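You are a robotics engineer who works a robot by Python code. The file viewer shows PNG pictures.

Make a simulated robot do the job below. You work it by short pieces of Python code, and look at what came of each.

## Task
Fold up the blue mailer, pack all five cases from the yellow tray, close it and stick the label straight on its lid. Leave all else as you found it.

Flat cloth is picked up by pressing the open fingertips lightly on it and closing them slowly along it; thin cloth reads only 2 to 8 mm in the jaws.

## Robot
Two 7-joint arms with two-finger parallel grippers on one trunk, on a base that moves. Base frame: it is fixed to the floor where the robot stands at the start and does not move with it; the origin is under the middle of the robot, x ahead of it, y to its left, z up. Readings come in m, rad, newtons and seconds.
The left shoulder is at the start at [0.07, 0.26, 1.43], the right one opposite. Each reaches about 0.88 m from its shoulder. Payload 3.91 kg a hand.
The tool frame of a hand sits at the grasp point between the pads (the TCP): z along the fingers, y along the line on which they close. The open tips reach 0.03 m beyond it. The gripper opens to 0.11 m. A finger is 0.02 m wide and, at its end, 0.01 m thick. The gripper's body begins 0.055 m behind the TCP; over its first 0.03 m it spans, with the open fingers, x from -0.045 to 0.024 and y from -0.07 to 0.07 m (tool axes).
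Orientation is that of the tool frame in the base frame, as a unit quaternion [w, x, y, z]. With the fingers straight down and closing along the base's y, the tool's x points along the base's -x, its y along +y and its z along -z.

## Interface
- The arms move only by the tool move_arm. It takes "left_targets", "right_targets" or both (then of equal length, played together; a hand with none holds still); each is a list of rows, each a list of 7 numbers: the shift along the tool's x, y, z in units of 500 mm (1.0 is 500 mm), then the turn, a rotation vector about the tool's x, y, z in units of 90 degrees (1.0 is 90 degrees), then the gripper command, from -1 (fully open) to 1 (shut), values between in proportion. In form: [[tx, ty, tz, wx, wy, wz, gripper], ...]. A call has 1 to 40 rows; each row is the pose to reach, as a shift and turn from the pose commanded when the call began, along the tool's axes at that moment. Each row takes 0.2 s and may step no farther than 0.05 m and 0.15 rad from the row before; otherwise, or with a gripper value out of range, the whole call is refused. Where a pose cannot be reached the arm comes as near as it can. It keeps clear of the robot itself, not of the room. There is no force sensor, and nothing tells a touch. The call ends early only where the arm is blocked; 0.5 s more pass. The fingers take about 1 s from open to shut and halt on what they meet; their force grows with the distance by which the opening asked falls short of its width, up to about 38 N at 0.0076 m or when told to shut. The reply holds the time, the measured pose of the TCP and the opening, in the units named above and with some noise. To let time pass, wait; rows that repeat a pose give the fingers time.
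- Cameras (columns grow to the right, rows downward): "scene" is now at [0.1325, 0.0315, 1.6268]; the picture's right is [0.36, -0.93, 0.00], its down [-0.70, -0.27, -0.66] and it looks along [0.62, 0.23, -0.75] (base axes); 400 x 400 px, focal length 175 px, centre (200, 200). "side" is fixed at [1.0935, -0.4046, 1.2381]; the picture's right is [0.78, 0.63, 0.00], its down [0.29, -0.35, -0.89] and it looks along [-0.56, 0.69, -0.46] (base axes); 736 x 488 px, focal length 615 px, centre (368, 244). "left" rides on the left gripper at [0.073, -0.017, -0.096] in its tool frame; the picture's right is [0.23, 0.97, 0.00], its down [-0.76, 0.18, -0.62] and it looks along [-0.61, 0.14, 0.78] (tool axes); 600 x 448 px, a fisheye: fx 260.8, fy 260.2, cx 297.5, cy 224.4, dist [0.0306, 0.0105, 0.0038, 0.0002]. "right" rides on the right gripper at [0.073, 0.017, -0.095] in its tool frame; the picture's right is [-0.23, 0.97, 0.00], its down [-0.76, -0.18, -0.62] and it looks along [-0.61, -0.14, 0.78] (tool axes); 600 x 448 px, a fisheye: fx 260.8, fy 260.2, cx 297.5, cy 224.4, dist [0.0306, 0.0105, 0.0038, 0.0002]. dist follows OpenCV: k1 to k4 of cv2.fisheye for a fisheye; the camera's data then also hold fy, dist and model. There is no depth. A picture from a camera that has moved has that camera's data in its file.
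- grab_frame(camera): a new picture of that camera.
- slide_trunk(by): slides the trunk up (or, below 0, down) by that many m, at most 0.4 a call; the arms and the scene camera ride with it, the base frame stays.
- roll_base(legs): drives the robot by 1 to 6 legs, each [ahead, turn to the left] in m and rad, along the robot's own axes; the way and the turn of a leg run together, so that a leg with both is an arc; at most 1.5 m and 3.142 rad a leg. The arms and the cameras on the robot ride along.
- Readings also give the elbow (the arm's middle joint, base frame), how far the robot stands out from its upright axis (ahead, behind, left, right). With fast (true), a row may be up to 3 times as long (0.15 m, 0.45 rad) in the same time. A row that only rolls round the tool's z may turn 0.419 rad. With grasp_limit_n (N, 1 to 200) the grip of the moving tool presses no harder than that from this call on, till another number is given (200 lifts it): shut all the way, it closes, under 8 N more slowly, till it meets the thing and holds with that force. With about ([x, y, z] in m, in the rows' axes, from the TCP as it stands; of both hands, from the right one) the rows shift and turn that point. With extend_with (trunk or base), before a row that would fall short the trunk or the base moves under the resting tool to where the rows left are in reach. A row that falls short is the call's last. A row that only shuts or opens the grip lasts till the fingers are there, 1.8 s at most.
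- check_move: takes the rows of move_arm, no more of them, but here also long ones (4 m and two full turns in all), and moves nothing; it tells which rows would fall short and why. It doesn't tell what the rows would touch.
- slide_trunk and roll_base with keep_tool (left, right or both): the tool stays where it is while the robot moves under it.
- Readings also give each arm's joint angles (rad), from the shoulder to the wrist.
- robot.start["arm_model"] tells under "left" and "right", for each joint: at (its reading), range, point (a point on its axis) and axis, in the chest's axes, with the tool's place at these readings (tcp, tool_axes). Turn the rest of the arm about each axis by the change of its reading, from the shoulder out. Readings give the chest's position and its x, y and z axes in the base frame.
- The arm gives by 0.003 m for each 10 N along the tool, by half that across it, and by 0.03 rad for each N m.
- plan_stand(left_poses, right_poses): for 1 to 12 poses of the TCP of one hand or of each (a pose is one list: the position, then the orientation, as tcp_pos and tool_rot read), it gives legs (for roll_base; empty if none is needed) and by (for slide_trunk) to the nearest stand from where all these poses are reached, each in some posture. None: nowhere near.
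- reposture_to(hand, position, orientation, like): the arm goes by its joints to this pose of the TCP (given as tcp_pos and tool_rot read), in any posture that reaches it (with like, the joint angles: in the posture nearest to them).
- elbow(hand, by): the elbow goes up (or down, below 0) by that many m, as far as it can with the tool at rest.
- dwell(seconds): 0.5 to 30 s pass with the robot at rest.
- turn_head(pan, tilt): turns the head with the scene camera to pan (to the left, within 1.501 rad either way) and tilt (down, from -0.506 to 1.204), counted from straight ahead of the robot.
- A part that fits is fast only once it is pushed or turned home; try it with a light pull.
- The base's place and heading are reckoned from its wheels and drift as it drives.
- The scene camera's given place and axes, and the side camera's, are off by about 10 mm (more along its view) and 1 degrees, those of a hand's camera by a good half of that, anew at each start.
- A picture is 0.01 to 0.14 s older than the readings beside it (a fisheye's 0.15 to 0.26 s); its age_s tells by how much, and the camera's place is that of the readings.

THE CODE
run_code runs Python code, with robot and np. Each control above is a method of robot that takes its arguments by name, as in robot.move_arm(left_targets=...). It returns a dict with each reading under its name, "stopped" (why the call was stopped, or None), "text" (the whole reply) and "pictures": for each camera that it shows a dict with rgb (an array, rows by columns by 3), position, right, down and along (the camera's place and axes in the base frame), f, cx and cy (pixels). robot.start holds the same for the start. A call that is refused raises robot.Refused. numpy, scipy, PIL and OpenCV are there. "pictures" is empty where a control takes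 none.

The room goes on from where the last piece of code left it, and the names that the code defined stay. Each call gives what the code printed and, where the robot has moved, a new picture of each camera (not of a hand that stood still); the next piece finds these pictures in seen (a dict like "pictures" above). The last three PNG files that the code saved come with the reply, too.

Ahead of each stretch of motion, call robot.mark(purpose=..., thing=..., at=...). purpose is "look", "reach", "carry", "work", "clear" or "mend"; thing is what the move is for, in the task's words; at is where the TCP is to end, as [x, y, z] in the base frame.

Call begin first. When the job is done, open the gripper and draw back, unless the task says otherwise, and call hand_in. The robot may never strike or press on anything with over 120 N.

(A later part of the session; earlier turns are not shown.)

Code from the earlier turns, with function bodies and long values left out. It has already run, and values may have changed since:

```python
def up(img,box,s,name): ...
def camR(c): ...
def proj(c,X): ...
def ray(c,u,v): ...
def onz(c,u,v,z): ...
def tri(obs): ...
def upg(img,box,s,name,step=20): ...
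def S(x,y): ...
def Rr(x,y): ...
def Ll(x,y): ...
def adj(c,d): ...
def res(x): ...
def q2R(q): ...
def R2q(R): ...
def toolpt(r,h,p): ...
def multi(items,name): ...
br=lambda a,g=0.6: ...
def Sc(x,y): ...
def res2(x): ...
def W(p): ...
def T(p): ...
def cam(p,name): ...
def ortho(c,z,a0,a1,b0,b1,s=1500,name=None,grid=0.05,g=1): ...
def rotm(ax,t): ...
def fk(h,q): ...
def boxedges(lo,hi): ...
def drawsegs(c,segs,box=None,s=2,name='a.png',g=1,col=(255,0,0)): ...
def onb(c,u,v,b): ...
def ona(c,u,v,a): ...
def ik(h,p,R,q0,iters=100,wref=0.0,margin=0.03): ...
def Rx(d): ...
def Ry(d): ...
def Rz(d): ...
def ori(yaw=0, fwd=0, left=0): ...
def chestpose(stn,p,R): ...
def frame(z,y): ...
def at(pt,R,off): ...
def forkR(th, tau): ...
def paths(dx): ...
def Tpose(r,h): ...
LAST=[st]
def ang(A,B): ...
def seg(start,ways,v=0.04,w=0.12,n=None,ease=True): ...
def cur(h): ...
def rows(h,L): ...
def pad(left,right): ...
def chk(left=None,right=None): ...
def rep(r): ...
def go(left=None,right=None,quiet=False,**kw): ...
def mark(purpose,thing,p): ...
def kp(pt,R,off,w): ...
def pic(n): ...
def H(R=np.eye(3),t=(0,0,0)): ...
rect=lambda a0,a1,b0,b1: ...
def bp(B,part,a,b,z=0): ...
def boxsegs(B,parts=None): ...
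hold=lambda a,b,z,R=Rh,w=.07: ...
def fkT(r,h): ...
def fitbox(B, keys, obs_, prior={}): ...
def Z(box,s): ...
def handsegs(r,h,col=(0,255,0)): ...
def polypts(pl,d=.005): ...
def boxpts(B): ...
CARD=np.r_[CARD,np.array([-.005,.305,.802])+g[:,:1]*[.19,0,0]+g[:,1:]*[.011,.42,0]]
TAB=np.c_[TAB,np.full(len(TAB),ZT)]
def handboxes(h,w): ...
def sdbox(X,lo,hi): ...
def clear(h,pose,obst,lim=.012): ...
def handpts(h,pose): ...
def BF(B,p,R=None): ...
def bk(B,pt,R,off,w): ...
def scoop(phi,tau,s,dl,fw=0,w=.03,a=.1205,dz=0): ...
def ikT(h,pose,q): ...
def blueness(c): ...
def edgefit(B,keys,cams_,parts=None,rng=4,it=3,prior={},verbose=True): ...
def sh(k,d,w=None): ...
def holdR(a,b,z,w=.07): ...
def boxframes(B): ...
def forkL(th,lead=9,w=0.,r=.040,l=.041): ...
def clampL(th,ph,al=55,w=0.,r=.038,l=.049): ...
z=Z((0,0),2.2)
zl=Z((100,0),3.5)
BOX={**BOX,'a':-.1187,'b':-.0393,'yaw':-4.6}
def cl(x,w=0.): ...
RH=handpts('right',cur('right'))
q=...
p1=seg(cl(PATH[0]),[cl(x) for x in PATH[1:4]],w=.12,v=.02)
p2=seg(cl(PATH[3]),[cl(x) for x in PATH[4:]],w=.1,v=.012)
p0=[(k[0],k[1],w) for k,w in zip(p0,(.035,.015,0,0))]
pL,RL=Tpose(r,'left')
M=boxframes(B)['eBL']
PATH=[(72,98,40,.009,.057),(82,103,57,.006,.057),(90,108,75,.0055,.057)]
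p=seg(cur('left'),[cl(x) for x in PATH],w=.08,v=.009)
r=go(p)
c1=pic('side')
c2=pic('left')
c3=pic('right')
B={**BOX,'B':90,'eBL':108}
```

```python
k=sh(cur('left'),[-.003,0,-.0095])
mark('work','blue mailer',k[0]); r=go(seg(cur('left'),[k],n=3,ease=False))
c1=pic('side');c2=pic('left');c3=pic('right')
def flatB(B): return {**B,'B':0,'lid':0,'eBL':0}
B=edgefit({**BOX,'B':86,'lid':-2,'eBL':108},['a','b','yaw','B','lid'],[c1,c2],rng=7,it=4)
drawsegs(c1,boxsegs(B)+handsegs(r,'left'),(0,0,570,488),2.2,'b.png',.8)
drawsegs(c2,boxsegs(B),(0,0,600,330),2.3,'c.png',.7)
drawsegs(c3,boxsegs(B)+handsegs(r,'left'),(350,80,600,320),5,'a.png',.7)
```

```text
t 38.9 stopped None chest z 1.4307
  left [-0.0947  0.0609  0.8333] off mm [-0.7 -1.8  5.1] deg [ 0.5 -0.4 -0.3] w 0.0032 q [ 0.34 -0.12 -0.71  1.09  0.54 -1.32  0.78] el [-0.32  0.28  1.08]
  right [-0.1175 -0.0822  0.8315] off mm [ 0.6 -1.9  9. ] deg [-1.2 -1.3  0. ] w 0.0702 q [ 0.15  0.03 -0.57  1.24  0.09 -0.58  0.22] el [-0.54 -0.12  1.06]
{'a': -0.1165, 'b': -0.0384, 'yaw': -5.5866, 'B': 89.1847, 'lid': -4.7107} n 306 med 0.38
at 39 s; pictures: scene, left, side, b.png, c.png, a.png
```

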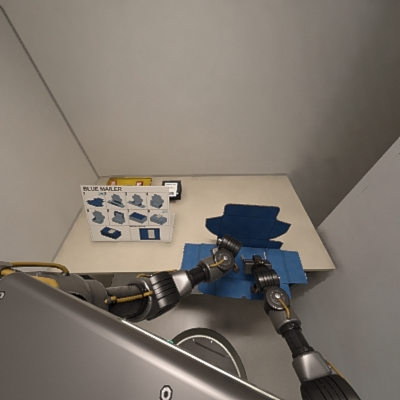

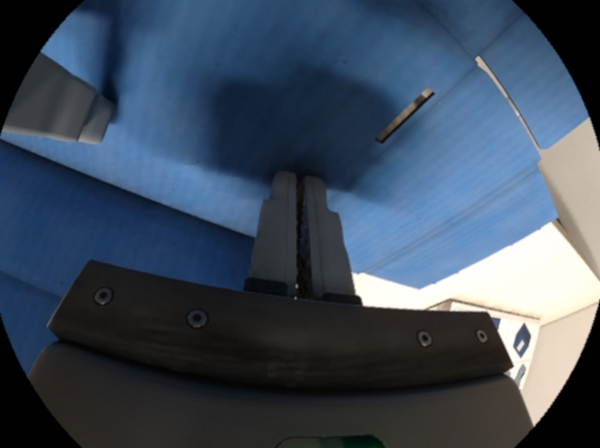

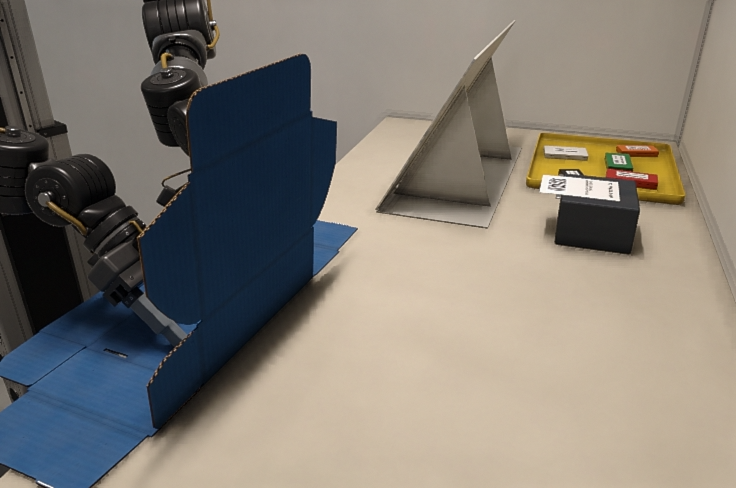

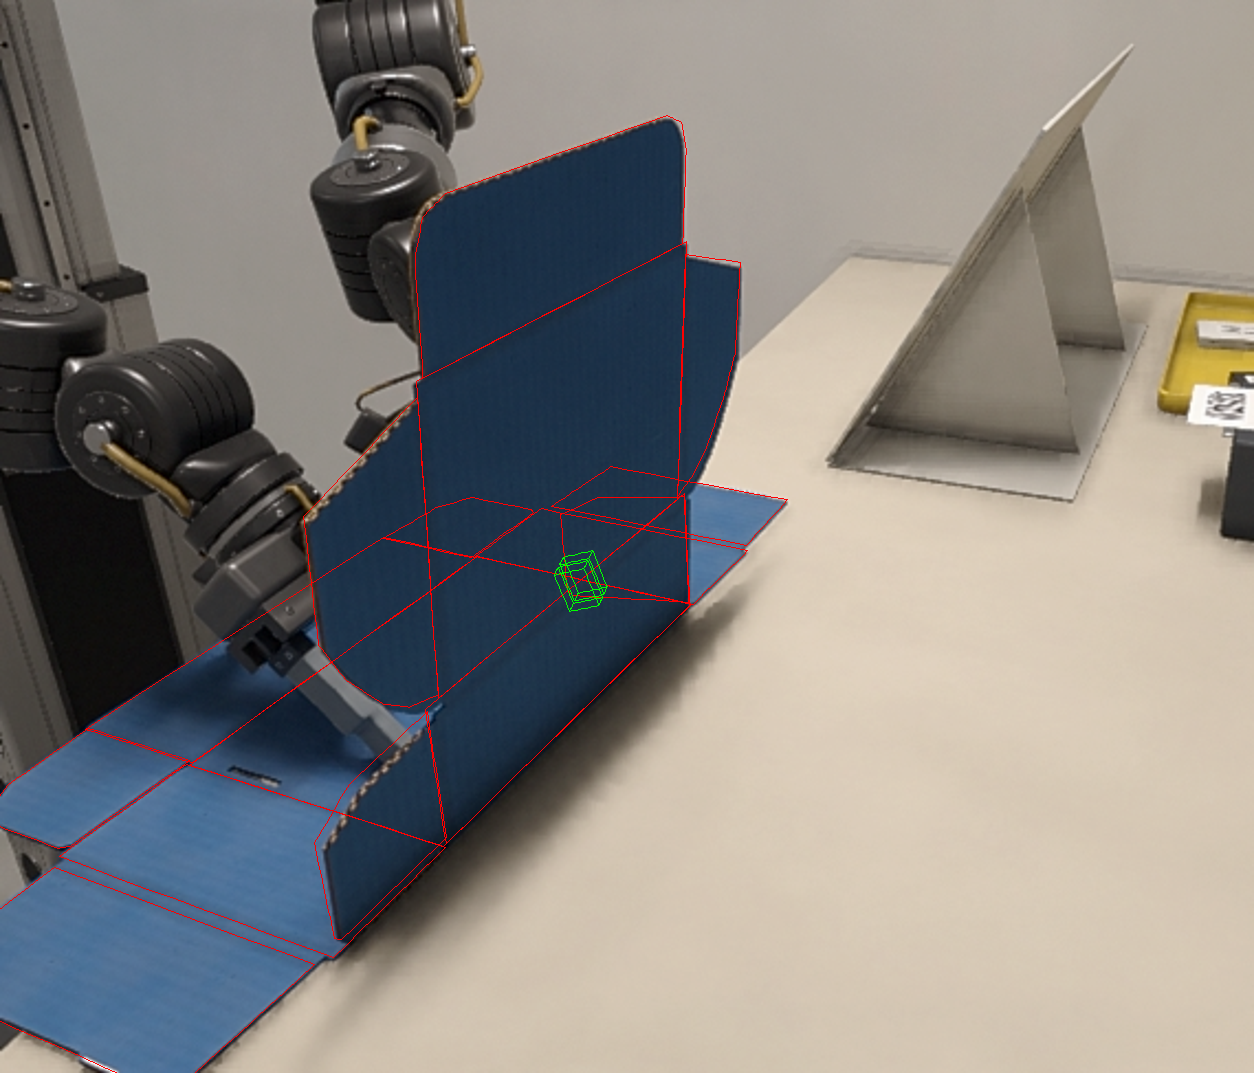

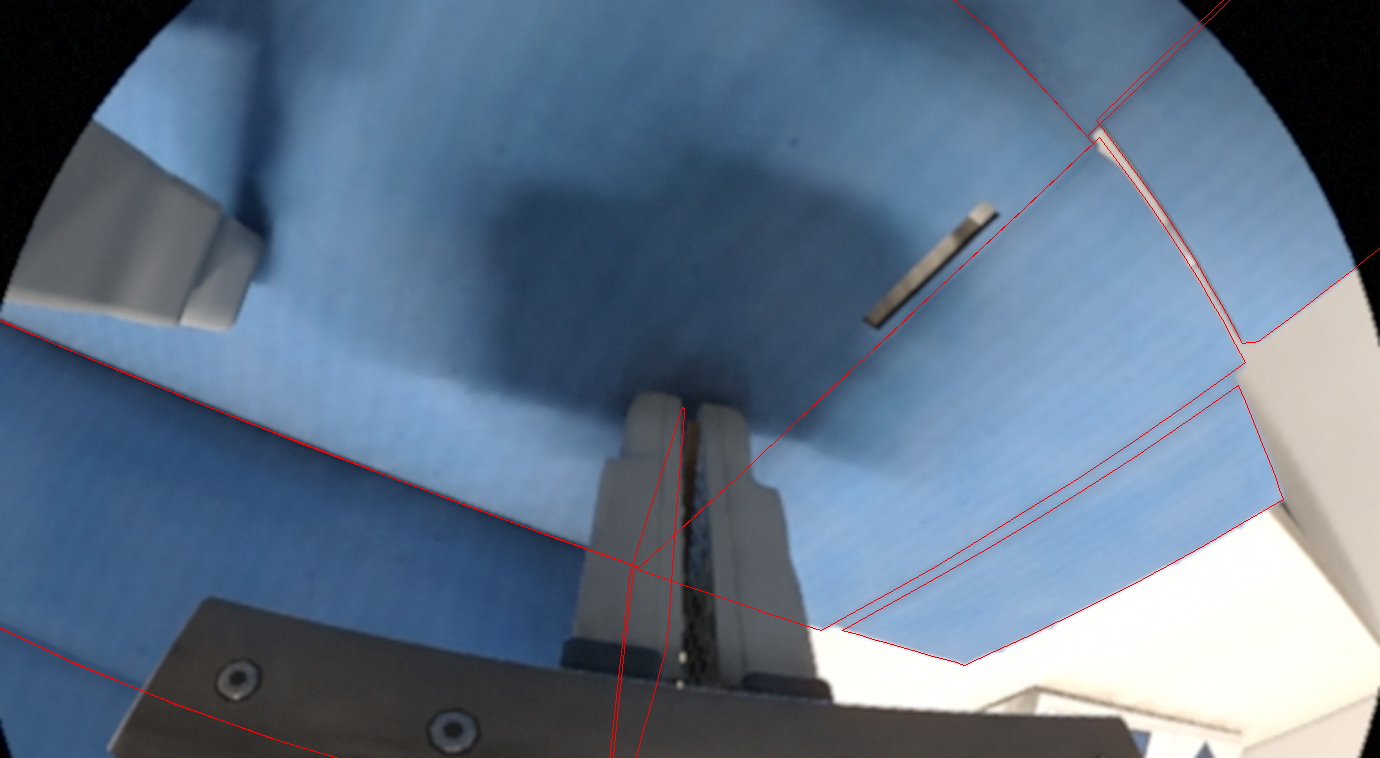

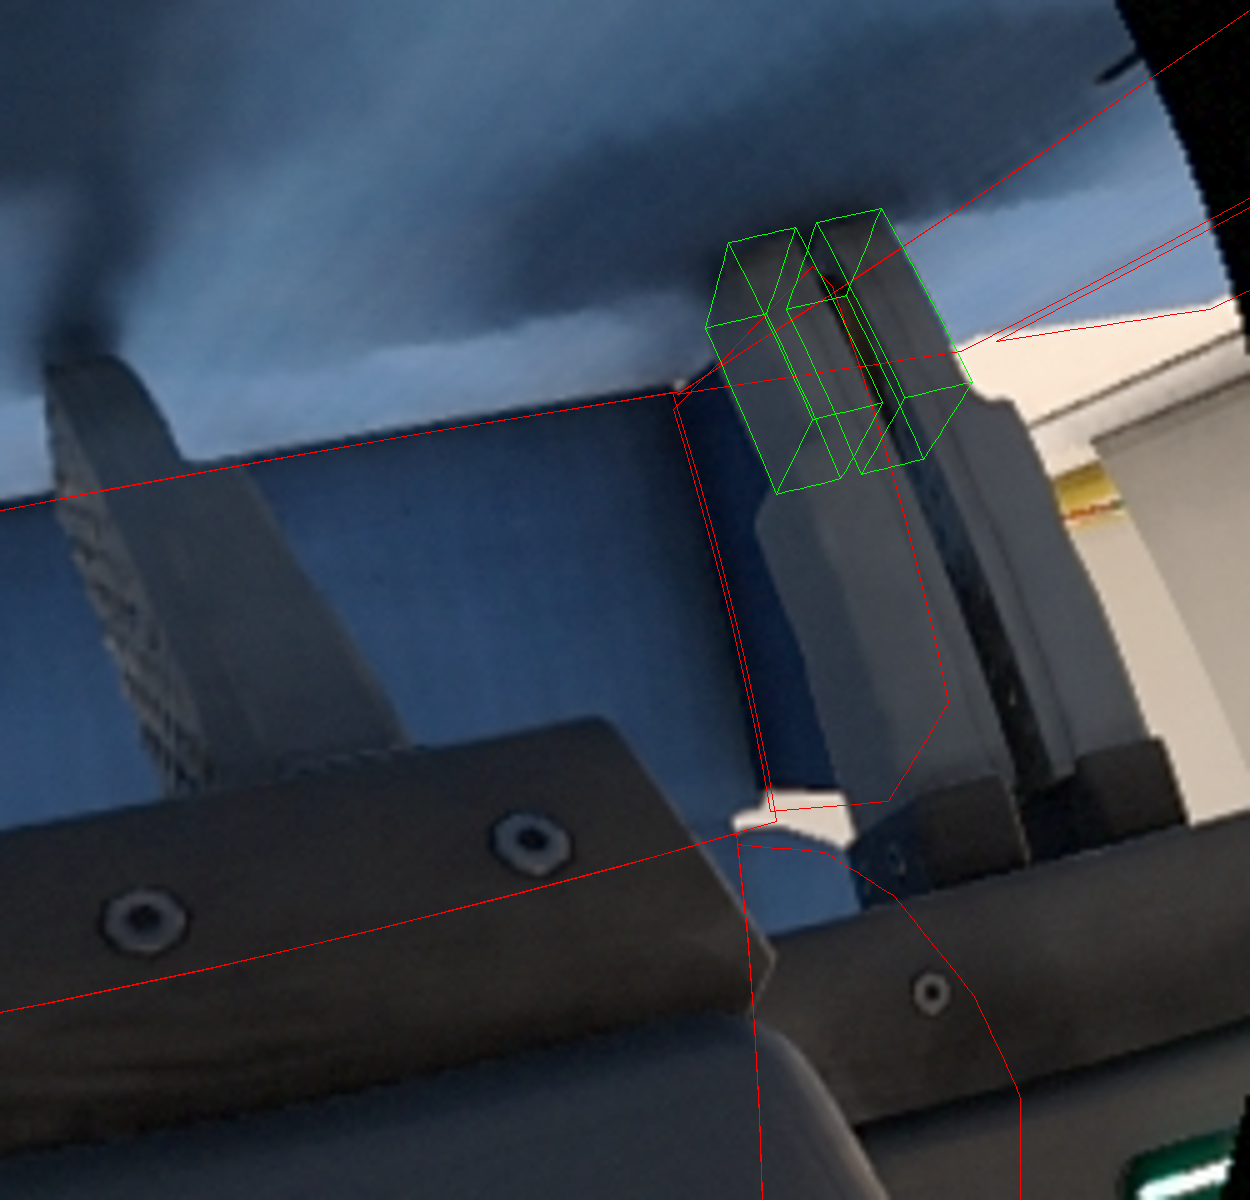

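```python
BOX={**B,'a':-.117,'b':-.0386,'yaw':-5.3,'B':86,'lid':-2}
def fw(th,r,w,b=-.07):
    p=np.array([-.0815,b,0])+Ry(th)@np.array([-r,0,-.0015]); return bk(BOX,p,ori(90,90-th),[0,0,.03],w)
def fwp(th,w=.03,r=.066,b=-.07,pit=0):
    p=np.array([-.0815,b,0])+Ry(th)@np.array([-r,0,-.003]); return bk(BOX,p,ori(90,pit),[0,w/2,.03],w)
LH=handpts('left',(*Tpose(LAST[0],'left'),.003))
c0=cur('right')
w1=(c0[0]+[-.03,-.005,.035],c0[1],.06)
k=fw(0,.11,.045); w2=(k[0]+[.06,0,.075],Rz(BOX['yaw'])@ori(45,62),.05); w3=(k[0]+[-.005,0,.02],Rz(BOX['yaw'])@ori(85,86),.045)
pa=seg(c0,[w1,w2,w3,fw(0,.09,.04),fw(0,.036,.025)],w=.14)
o=boxpts(BOX);q=np.array(LAST[0]['right_joint angles'])
for k in pa:
    q,e=ikT('right',k,q);print('%.3f'%e,np.round(q,2),clear('right',k,{**o,'tab':TAB,'L':LH},.012))
for th,k in [(t,fw(t,.036,.003)) for t in(0,30,60,90)]+[(t,fwp(t)) for t in(100,120,140,160,172)]:
    q,e=ikT('right',k,q);o=boxpts({**BOX,'F':th});Fp={n:o.pop(n) for n in('F','eFL')}
    print(th,'%.3f'%e,np.round(q,2),clear('right',k,{**o,'tab':TAB},.012),clear('right',k,{'L':LH},.04),clear('left',cur('left'),Fp,.015))
chk(right=pa+seg(pa[-1],[fw(t,.036,.003) for t in(10,30,60,90)],w=.14))
```

```text
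0.000 [ 0.12  0.06 -0.55  1.32  0.05 -0.65  0.24] ['floor:f+ 11', 'floor:f- 8', 'tab:f- 10']
0.000 [ 0.04  0.11 -0.56  1.5   0.06 -0.72  0.22] []
0.000 [-0.03  0.18 -0.62  1.61  0.16 -0.69  0.1 ] []
0.000 [-0.08  0.23 -0.68  1.66  0.25 -0.64 -0.03] []
0.000 [-0.12  0.27 -0.72  1.69  0.33 -0.57 -0.16] []
0.000 [-0.15  0.3  -0.77  1.71  0.39 -0.49 -0.29] []
0.000 [-0.18  0.33 -0.8   1.71  0.45 -0.41 -0.42] []
0.000 [-0.21  0.35 -0.84  1.71  0.51 -0.32 -0.54] []
0.000 [-0.23  0.36 -0.87  1.69  0.58 -0.22 -0.66] []
0.000 [-0.25  0.37 -0.9   1.64  0.63 -0.1  -0.76] []
0.000 [-0.26  0.37 -0.93  1.56  0.68  0.04 -0.84] []
0.000 [-0.26  0.35 -0.95  1.45  0.73  0.19 -0.9 ] []
0.000 [-0.25  0.32 -0.96  1.31  0.78  0.35 -0.94] []
0.000 [-0.23  0.25 -0.94  1.12  0.83  0.53 -0.95] []
0.000 [-0.15  0.1  -0.82  0.8   0.82  0.78 -0.97] []
0.000 [-0.07  0.06 -0.8   0.73  0.78  0.77 -0.98] []
0.000 [-0.04  0.04 -0.79  0.69  0.76  0.77 -0.98] []
0 0.000 [-0.04  0.04 -0.79  0.69  0.76  0.77 -0.98] [] [] []
30 0.000 [-0.12  0.32 -0.88  1.51  0.49 -0.26 -1.25] [] [] []
60 0.000 [-0.02  0.23 -0.63  1.71  0.05 -1.07 -1.21] [] [] []
90 0.000 [ 0.19 -0.07 -0.33  1.43 -0.05 -1.64 -1.46] [] ['L:wrist 26'] ['F:cam 8']
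100 0.000 [ 0.26 -0.1  -0.32  1.43 -0.05 -1.71 -1.47] [] ['L:wrist 26'] ['F:cam 12']
120 0.000 [ 0.32 -0.11 -0.31  1.32 -0.05 -1.66 -1.47] [] ['L:wrist 26'] ['F:body 11', 'eFL:body 8']
140 0.000 [ 0.38 -0.13 -0.31  1.19 -0.05 -1.59 -1.47] [] ['L:wrist 27'] ['F:F+ 13']
160 0.000 [ 0.42 -0.14 -0.3   1.05 -0.04 -1.49 -1.47] [] ['L:wrist 31'] ['F:f+ 14', 'F:F+ 6', 'F:F- 11', 'eFL:F+ 10']
172 0.000 [ 0.45 -0.14 -0.3   0.96 -0.04 -1.44 -1.47] [] ['L:wrist 32'] ['F:f+ 9', 'F:f- 12', 'F:F+ 8', 'F:F- 12', 'eFL:F+ 11']
check: every row is in reach
at 39 s; pictures: scene, side
```

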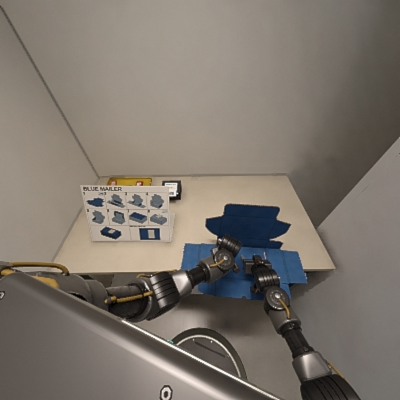

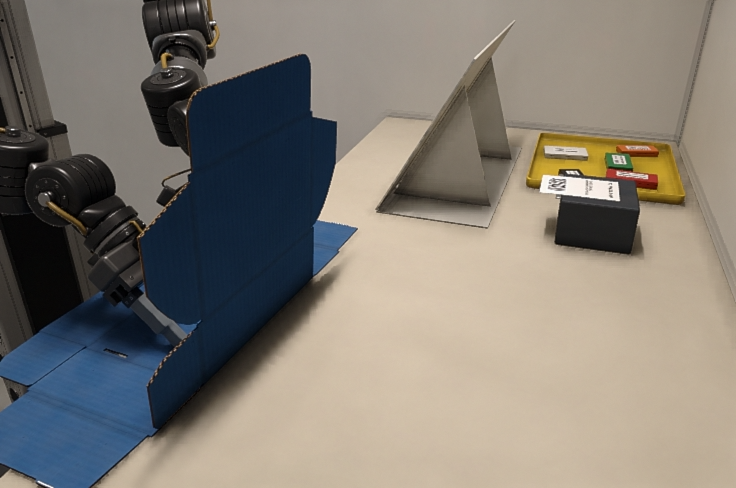

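```python
mark('reach','blue mailer',pa[-1][0])
r=go([sh(cur('left'),[0,0,-.0015])],pa,grasp_limit_n=200)
c1=pic('side');c2=pic('left');c3=pic('right')
B=edgefit(BOX,['a','b','yaw','B','lid'],[c1,c2],rng=7,it=3)
drawsegs(c3,boxsegs(B),(0,0,600,330),2.3,'a.png',.7)
drawsegs(c2,boxsegs(B),(0,0,600,330),2.3,'c.png',.7)
```

```text
t 43.5 stopped None chest z 1.4291
  left [-0.0943  0.0603  0.8331] off mm [-0.3 -2.4  6.4] deg [ 0.8  0.  -0.3] w 0.0022 q [ 0.34 -0.11 -0.72  1.09  0.55 -1.33  0.78] el [-0.32  0.28  1.08]
  right [-0.2708 -0.0944  0.8003] off mm [-0.5  0.3 -1.4] deg [-0.4 -0.   0.3] w 0.0252 q [-0.03  0.04 -0.84  0.66  0.83  0.76 -0.92] el [-0.6  -0.09  1.05]
{'a': -0.1164, 'b': -0.0382, 'yaw': -5.4916, 'B': 90.0386, 'lid': -5.6629} n 320 med 0.51
at 44 s; pictures: scene, right, side, a.png, c.png
```

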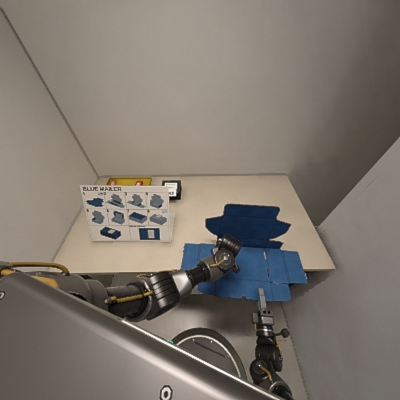

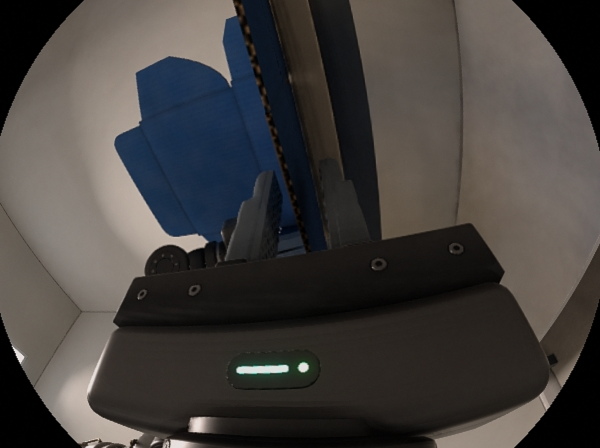

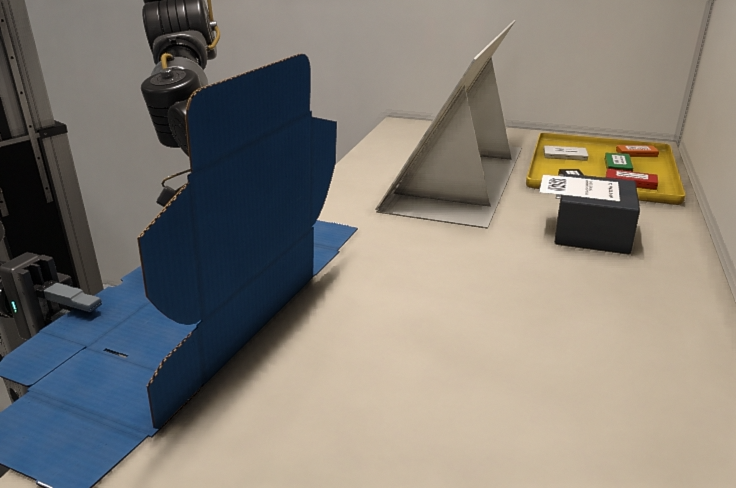

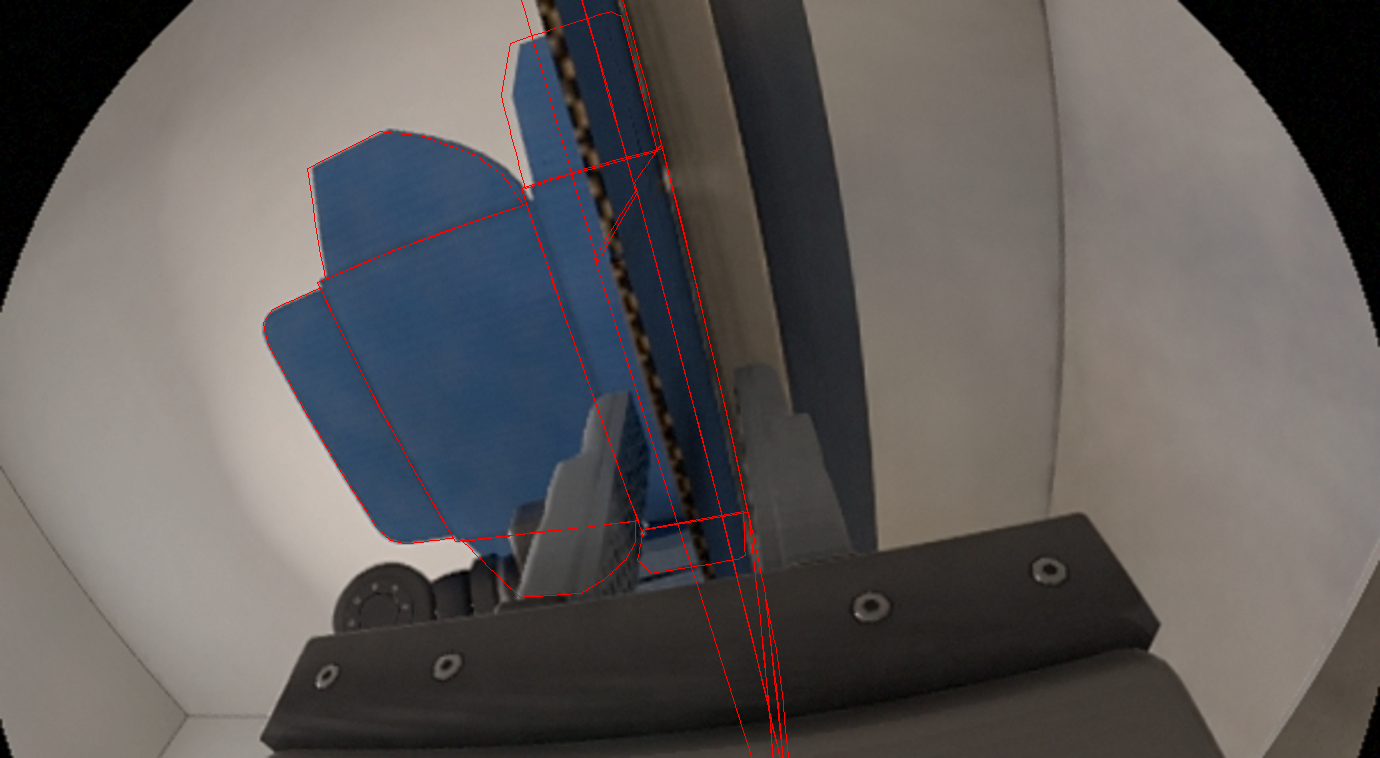

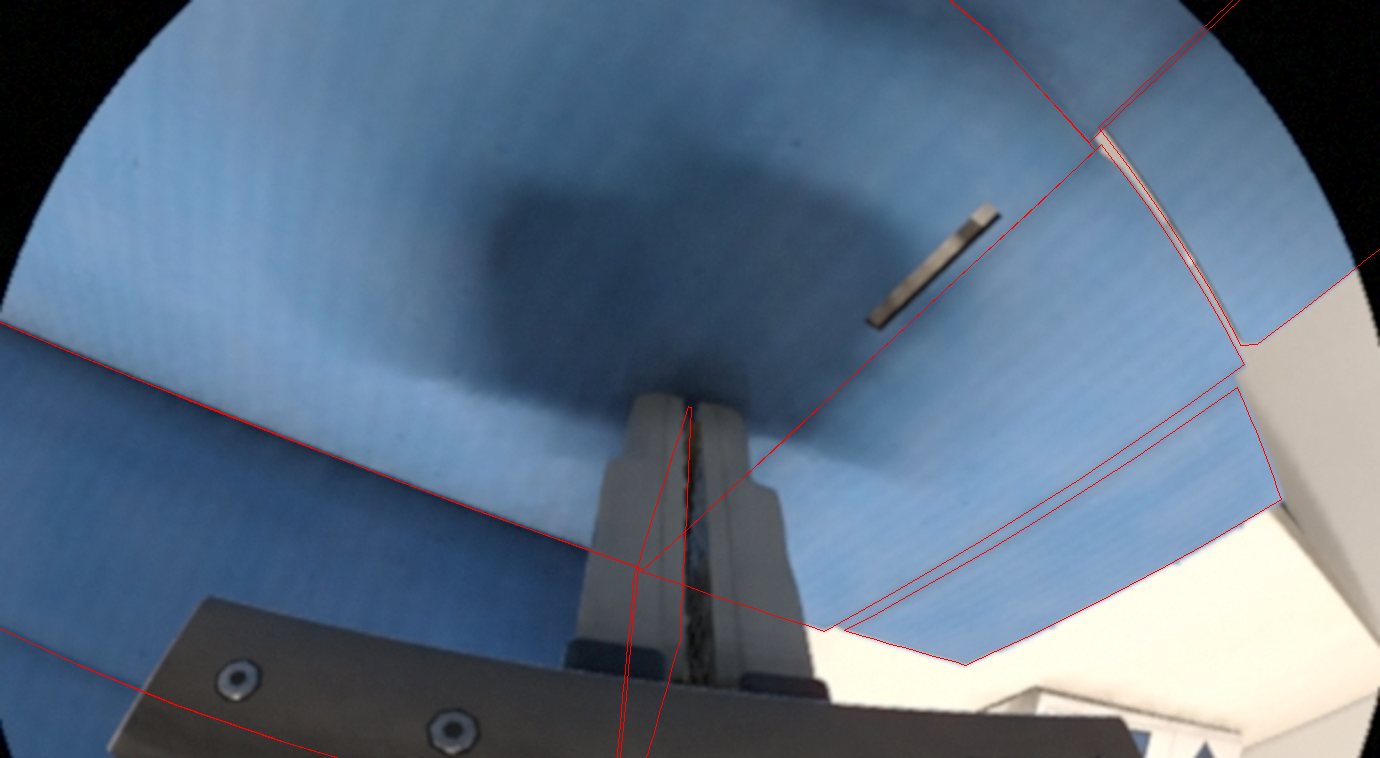

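```python
HZ=[-.0015]
def _bf(B):
    hz=np.array([0,0,HZ[0]])
    def J(R,t): return H(R,np.array(t)+hz-R@hz)
    f={}; f['floor']=H(Rz(B['yaw']),(B['a'],B['b'],B['z']))
    f['F']=f['floor']@J(Ry(B['F']),(-.0815,0,0)); f['B']=f['floor']@J(Ry(-B['B']),(.0815,0,0))
    f['lid']=f['B']@J(Ry(-B['lid']),(.0785,0,0)); f['tuck']=f['lid']@J(Ry(-B['tuck']),(.158,0,0))
    for s,n in((1,'L'),(-1,'R')):
        f['w'+n]=f['lid']@J(Rx(s*B['w'+n]),(0,s*.114,0))
        f['eF'+n]=f['F']@J(Rx(s*B['eF'+n]),(0,s*.1225,0)); f['eB'+n]=f['B']@J(Rx(s*B['eB'+n]),(0,s*.1225,0))
        f['s'+n]=f['floor']@J(Rx(s*B['s'+n]),(0,s*.1255,0)); f['t'+n]=f['s'+n]@J(Rx(s*B['i'+n]/2),(0,s*.0785,0)); f['i'+n]=f['t'+n]@J(Rx(s*B['i'+n]/2),(0,s*.0065,0))
    return f
for hz in(0,-.0015,-.003):
    HZ[0]=hz; B=edgefit(BOX,['a','b','yaw','B','lid'],[c1,c2],rng=7,it=3)
HZ[0]=-.0015
BOX={**BOX,'a':-.1166,'b':-.0383,'yaw':-5.45}
def fw(th,r,w,b=-.07):
    p=np.array([-.0815,b,-.0015])+Ry(th)@np.array([-r,0,0]); return bk(BOX,p,ori(90,90-th),[0,0,.03],w)
def fwp(th,w=.03,r=.066,b=-.07,pit=0):
    p=np.array([-.0815,b,-.0015])+Ry(th)@np.array([-r,0,-.0015]); return bk(BOX,p,ori(90,pit),[0,w/2,.03],w)
k0=fw(0,.036,.003)
p=[k0]+seg(k0,[fw(t,.036,.003) for t in(15,30,45,60,75,90)],w=.13)
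mark('work','blue mailer',p[-1][0]); r=go(right=p)
c1=pic('side');c2=pic('left');c3=pic('right');B={**BOX,'F':90}
drawsegs(c1,boxsegs(B)+handsegs(r,'right'),(0,100,400,488),3,'b.png',.8)
drawsegs(c2,boxsegs(B),(0,0,600,330),2.3,'c.png',.7)
```

```text
{'a': -0.1164, 'b': -0.0382, 'yaw': -5.4916, 'B': 90.0386, 'lid': -5.6629} n 320 med 0.51
{'a': -0.1163, 'b': -0.038, 'yaw': -5.4567, 'B': 87.9014, 'lid': -2.5358} n 323 med 0.38
{'a': -0.1161, 'b': -0.0375, 'yaw': -5.4217, 'B': 86.3567, 'lid': -0.1732} n 321 med 0.33
t 47.5 stopped None chest z 1.4314
  left [-0.0935  0.0595  0.836 ] off mm [ 0.5 -3.3  9.3] deg [ 0.4  0.  -0.2] w 0.0022 q [ 0.34 -0.12 -0.71  1.1   0.54 -1.33  0.78] el [-0.32  0.28  1.09]
  right [-0.2053 -0.1011  0.8677] off mm [-0.9 -0.9 -0. ] deg [-0.1 -0.6  0. ] w 0.0025 q [ 0.22 -0.08 -0.2   1.4  -0.65 -1.63 -0.98] el [-0.5  -0.1   1.07]
at 47 s; pictures: scene, right, side, b.png, c.png
```

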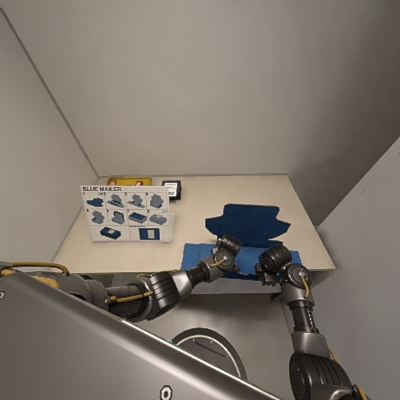

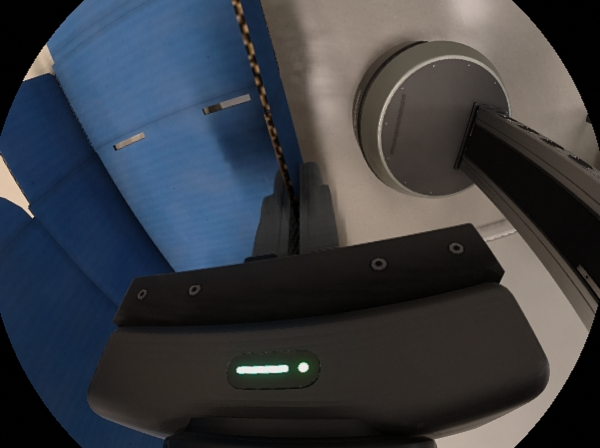

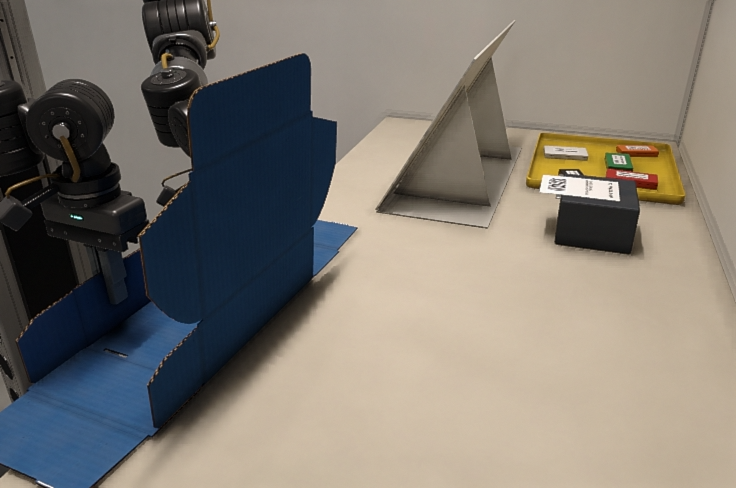

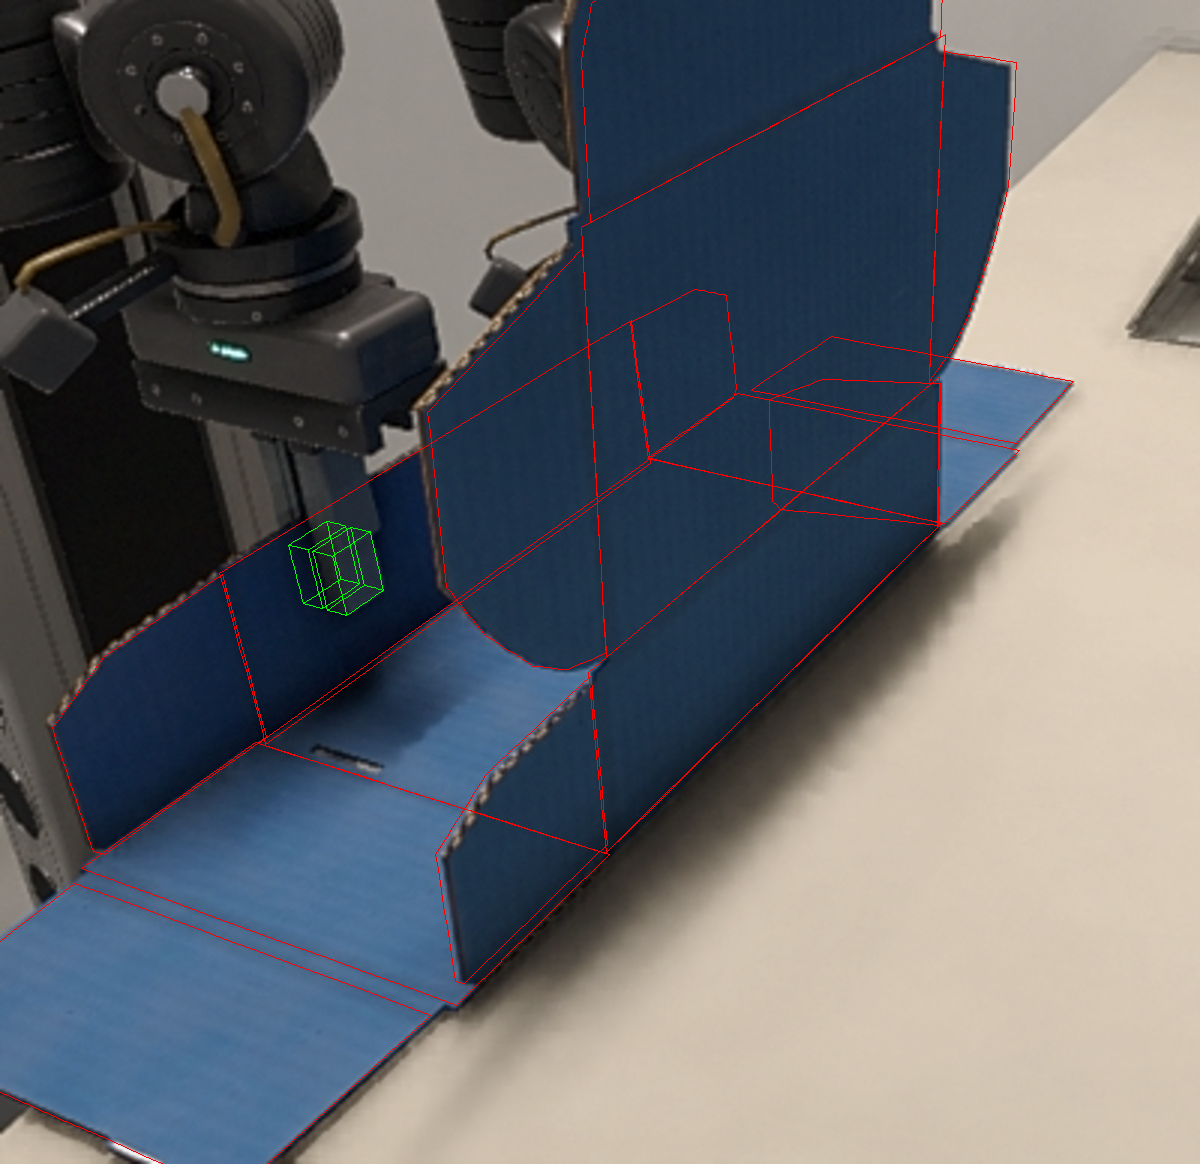

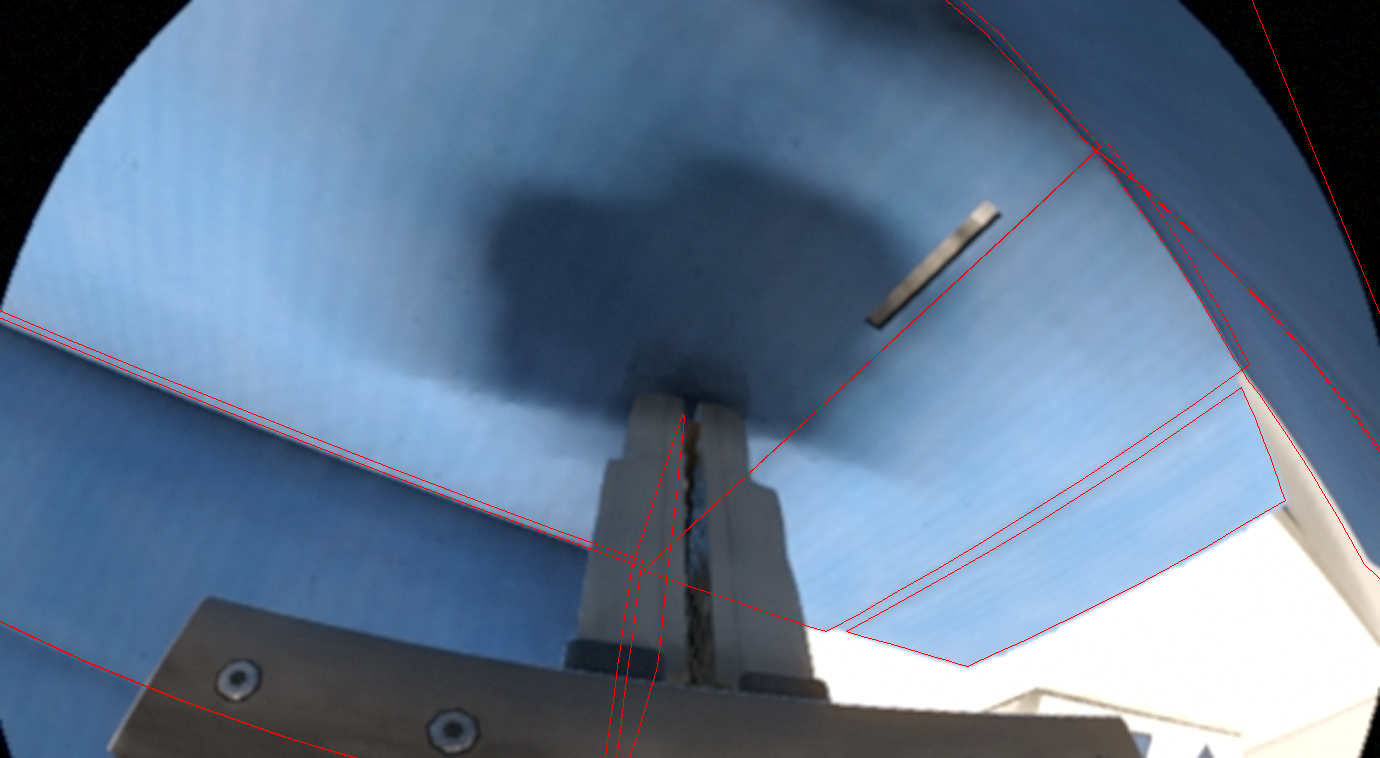

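```python
p=seg(cur('right'),[fwp(100,r=.058)]+[fwp(t) for t in(115,130,145,160,172)],v=.016)
p=[(k[0],k[1],.03) for k in p]
mark('work','blue mailer',p[-1][0]); r=go(right=p)
c1=pic('side');c2=pic('left');B={**BOX,'F':172}
drawsegs(c1,boxsegs(B)+handsegs(r,'right'),(0,100,400,488),3,'b.png',.8)
kb=fw(88,.058,.075)
p=seg(cur('right'),[fwp(150),fwp(128),fwp(105,w=.04),kb],v=.018)
mark('clear','blue mailer',p[-1][0]); r=go(right=p)
c1=pic('side');c2=pic('left');c3=pic('right');B={**BOX,'F':80}
drawsegs(c1,boxsegs(B)+handsegs(r,'right'),(0,100,400,488),3,'a.png',.8)
drawsegs(c3,boxsegs(B),(0,0,600,330),2.3,'c.png',.7)
```

```text
t 49.7 stopped None chest z 1.4302
  left [-0.093   0.0618  0.8359] off mm [ 1.  -0.9  9.2] deg [ 0.6 -0.1  0.8] w 0.0025 q [ 0.35 -0.12 -0.7   1.07  0.55 -1.32  0.78] el [-0.32  0.28  1.09]
  right [-0.1248 -0.1053  0.8534] off mm [-0.2  2.5 11. ] deg [0.4 1.1 0.2] w 0.0305 q [ 0.51 -0.1  -0.3   0.91 -0.54 -1.43 -1.  ] el [-0.41 -0.13  1.11]
t 51.9 stopped None chest z 1.4298
  left [-0.0931  0.0616  0.8359] off mm [ 0.9 -1.2  9.2] deg [ 0.7 -0.2  0.7] w 0.0025 q [ 0.34 -0.12 -0.71  1.08  0.55 -1.33  0.78] el [-0.32  0.28  1.09]
  right [-0.208  -0.1004  0.8886] off mm [-0.6 -0.5 -1. ] deg [0.1 0.  0. ] w 0.0746 q [ 0.2  -0.11 -0.14  1.49 -0.7  -1.69 -0.99] el [-0.51 -0.09  1.06]
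at 52 s; pictures: scene, right, side, b.png, a.png, c.png
```

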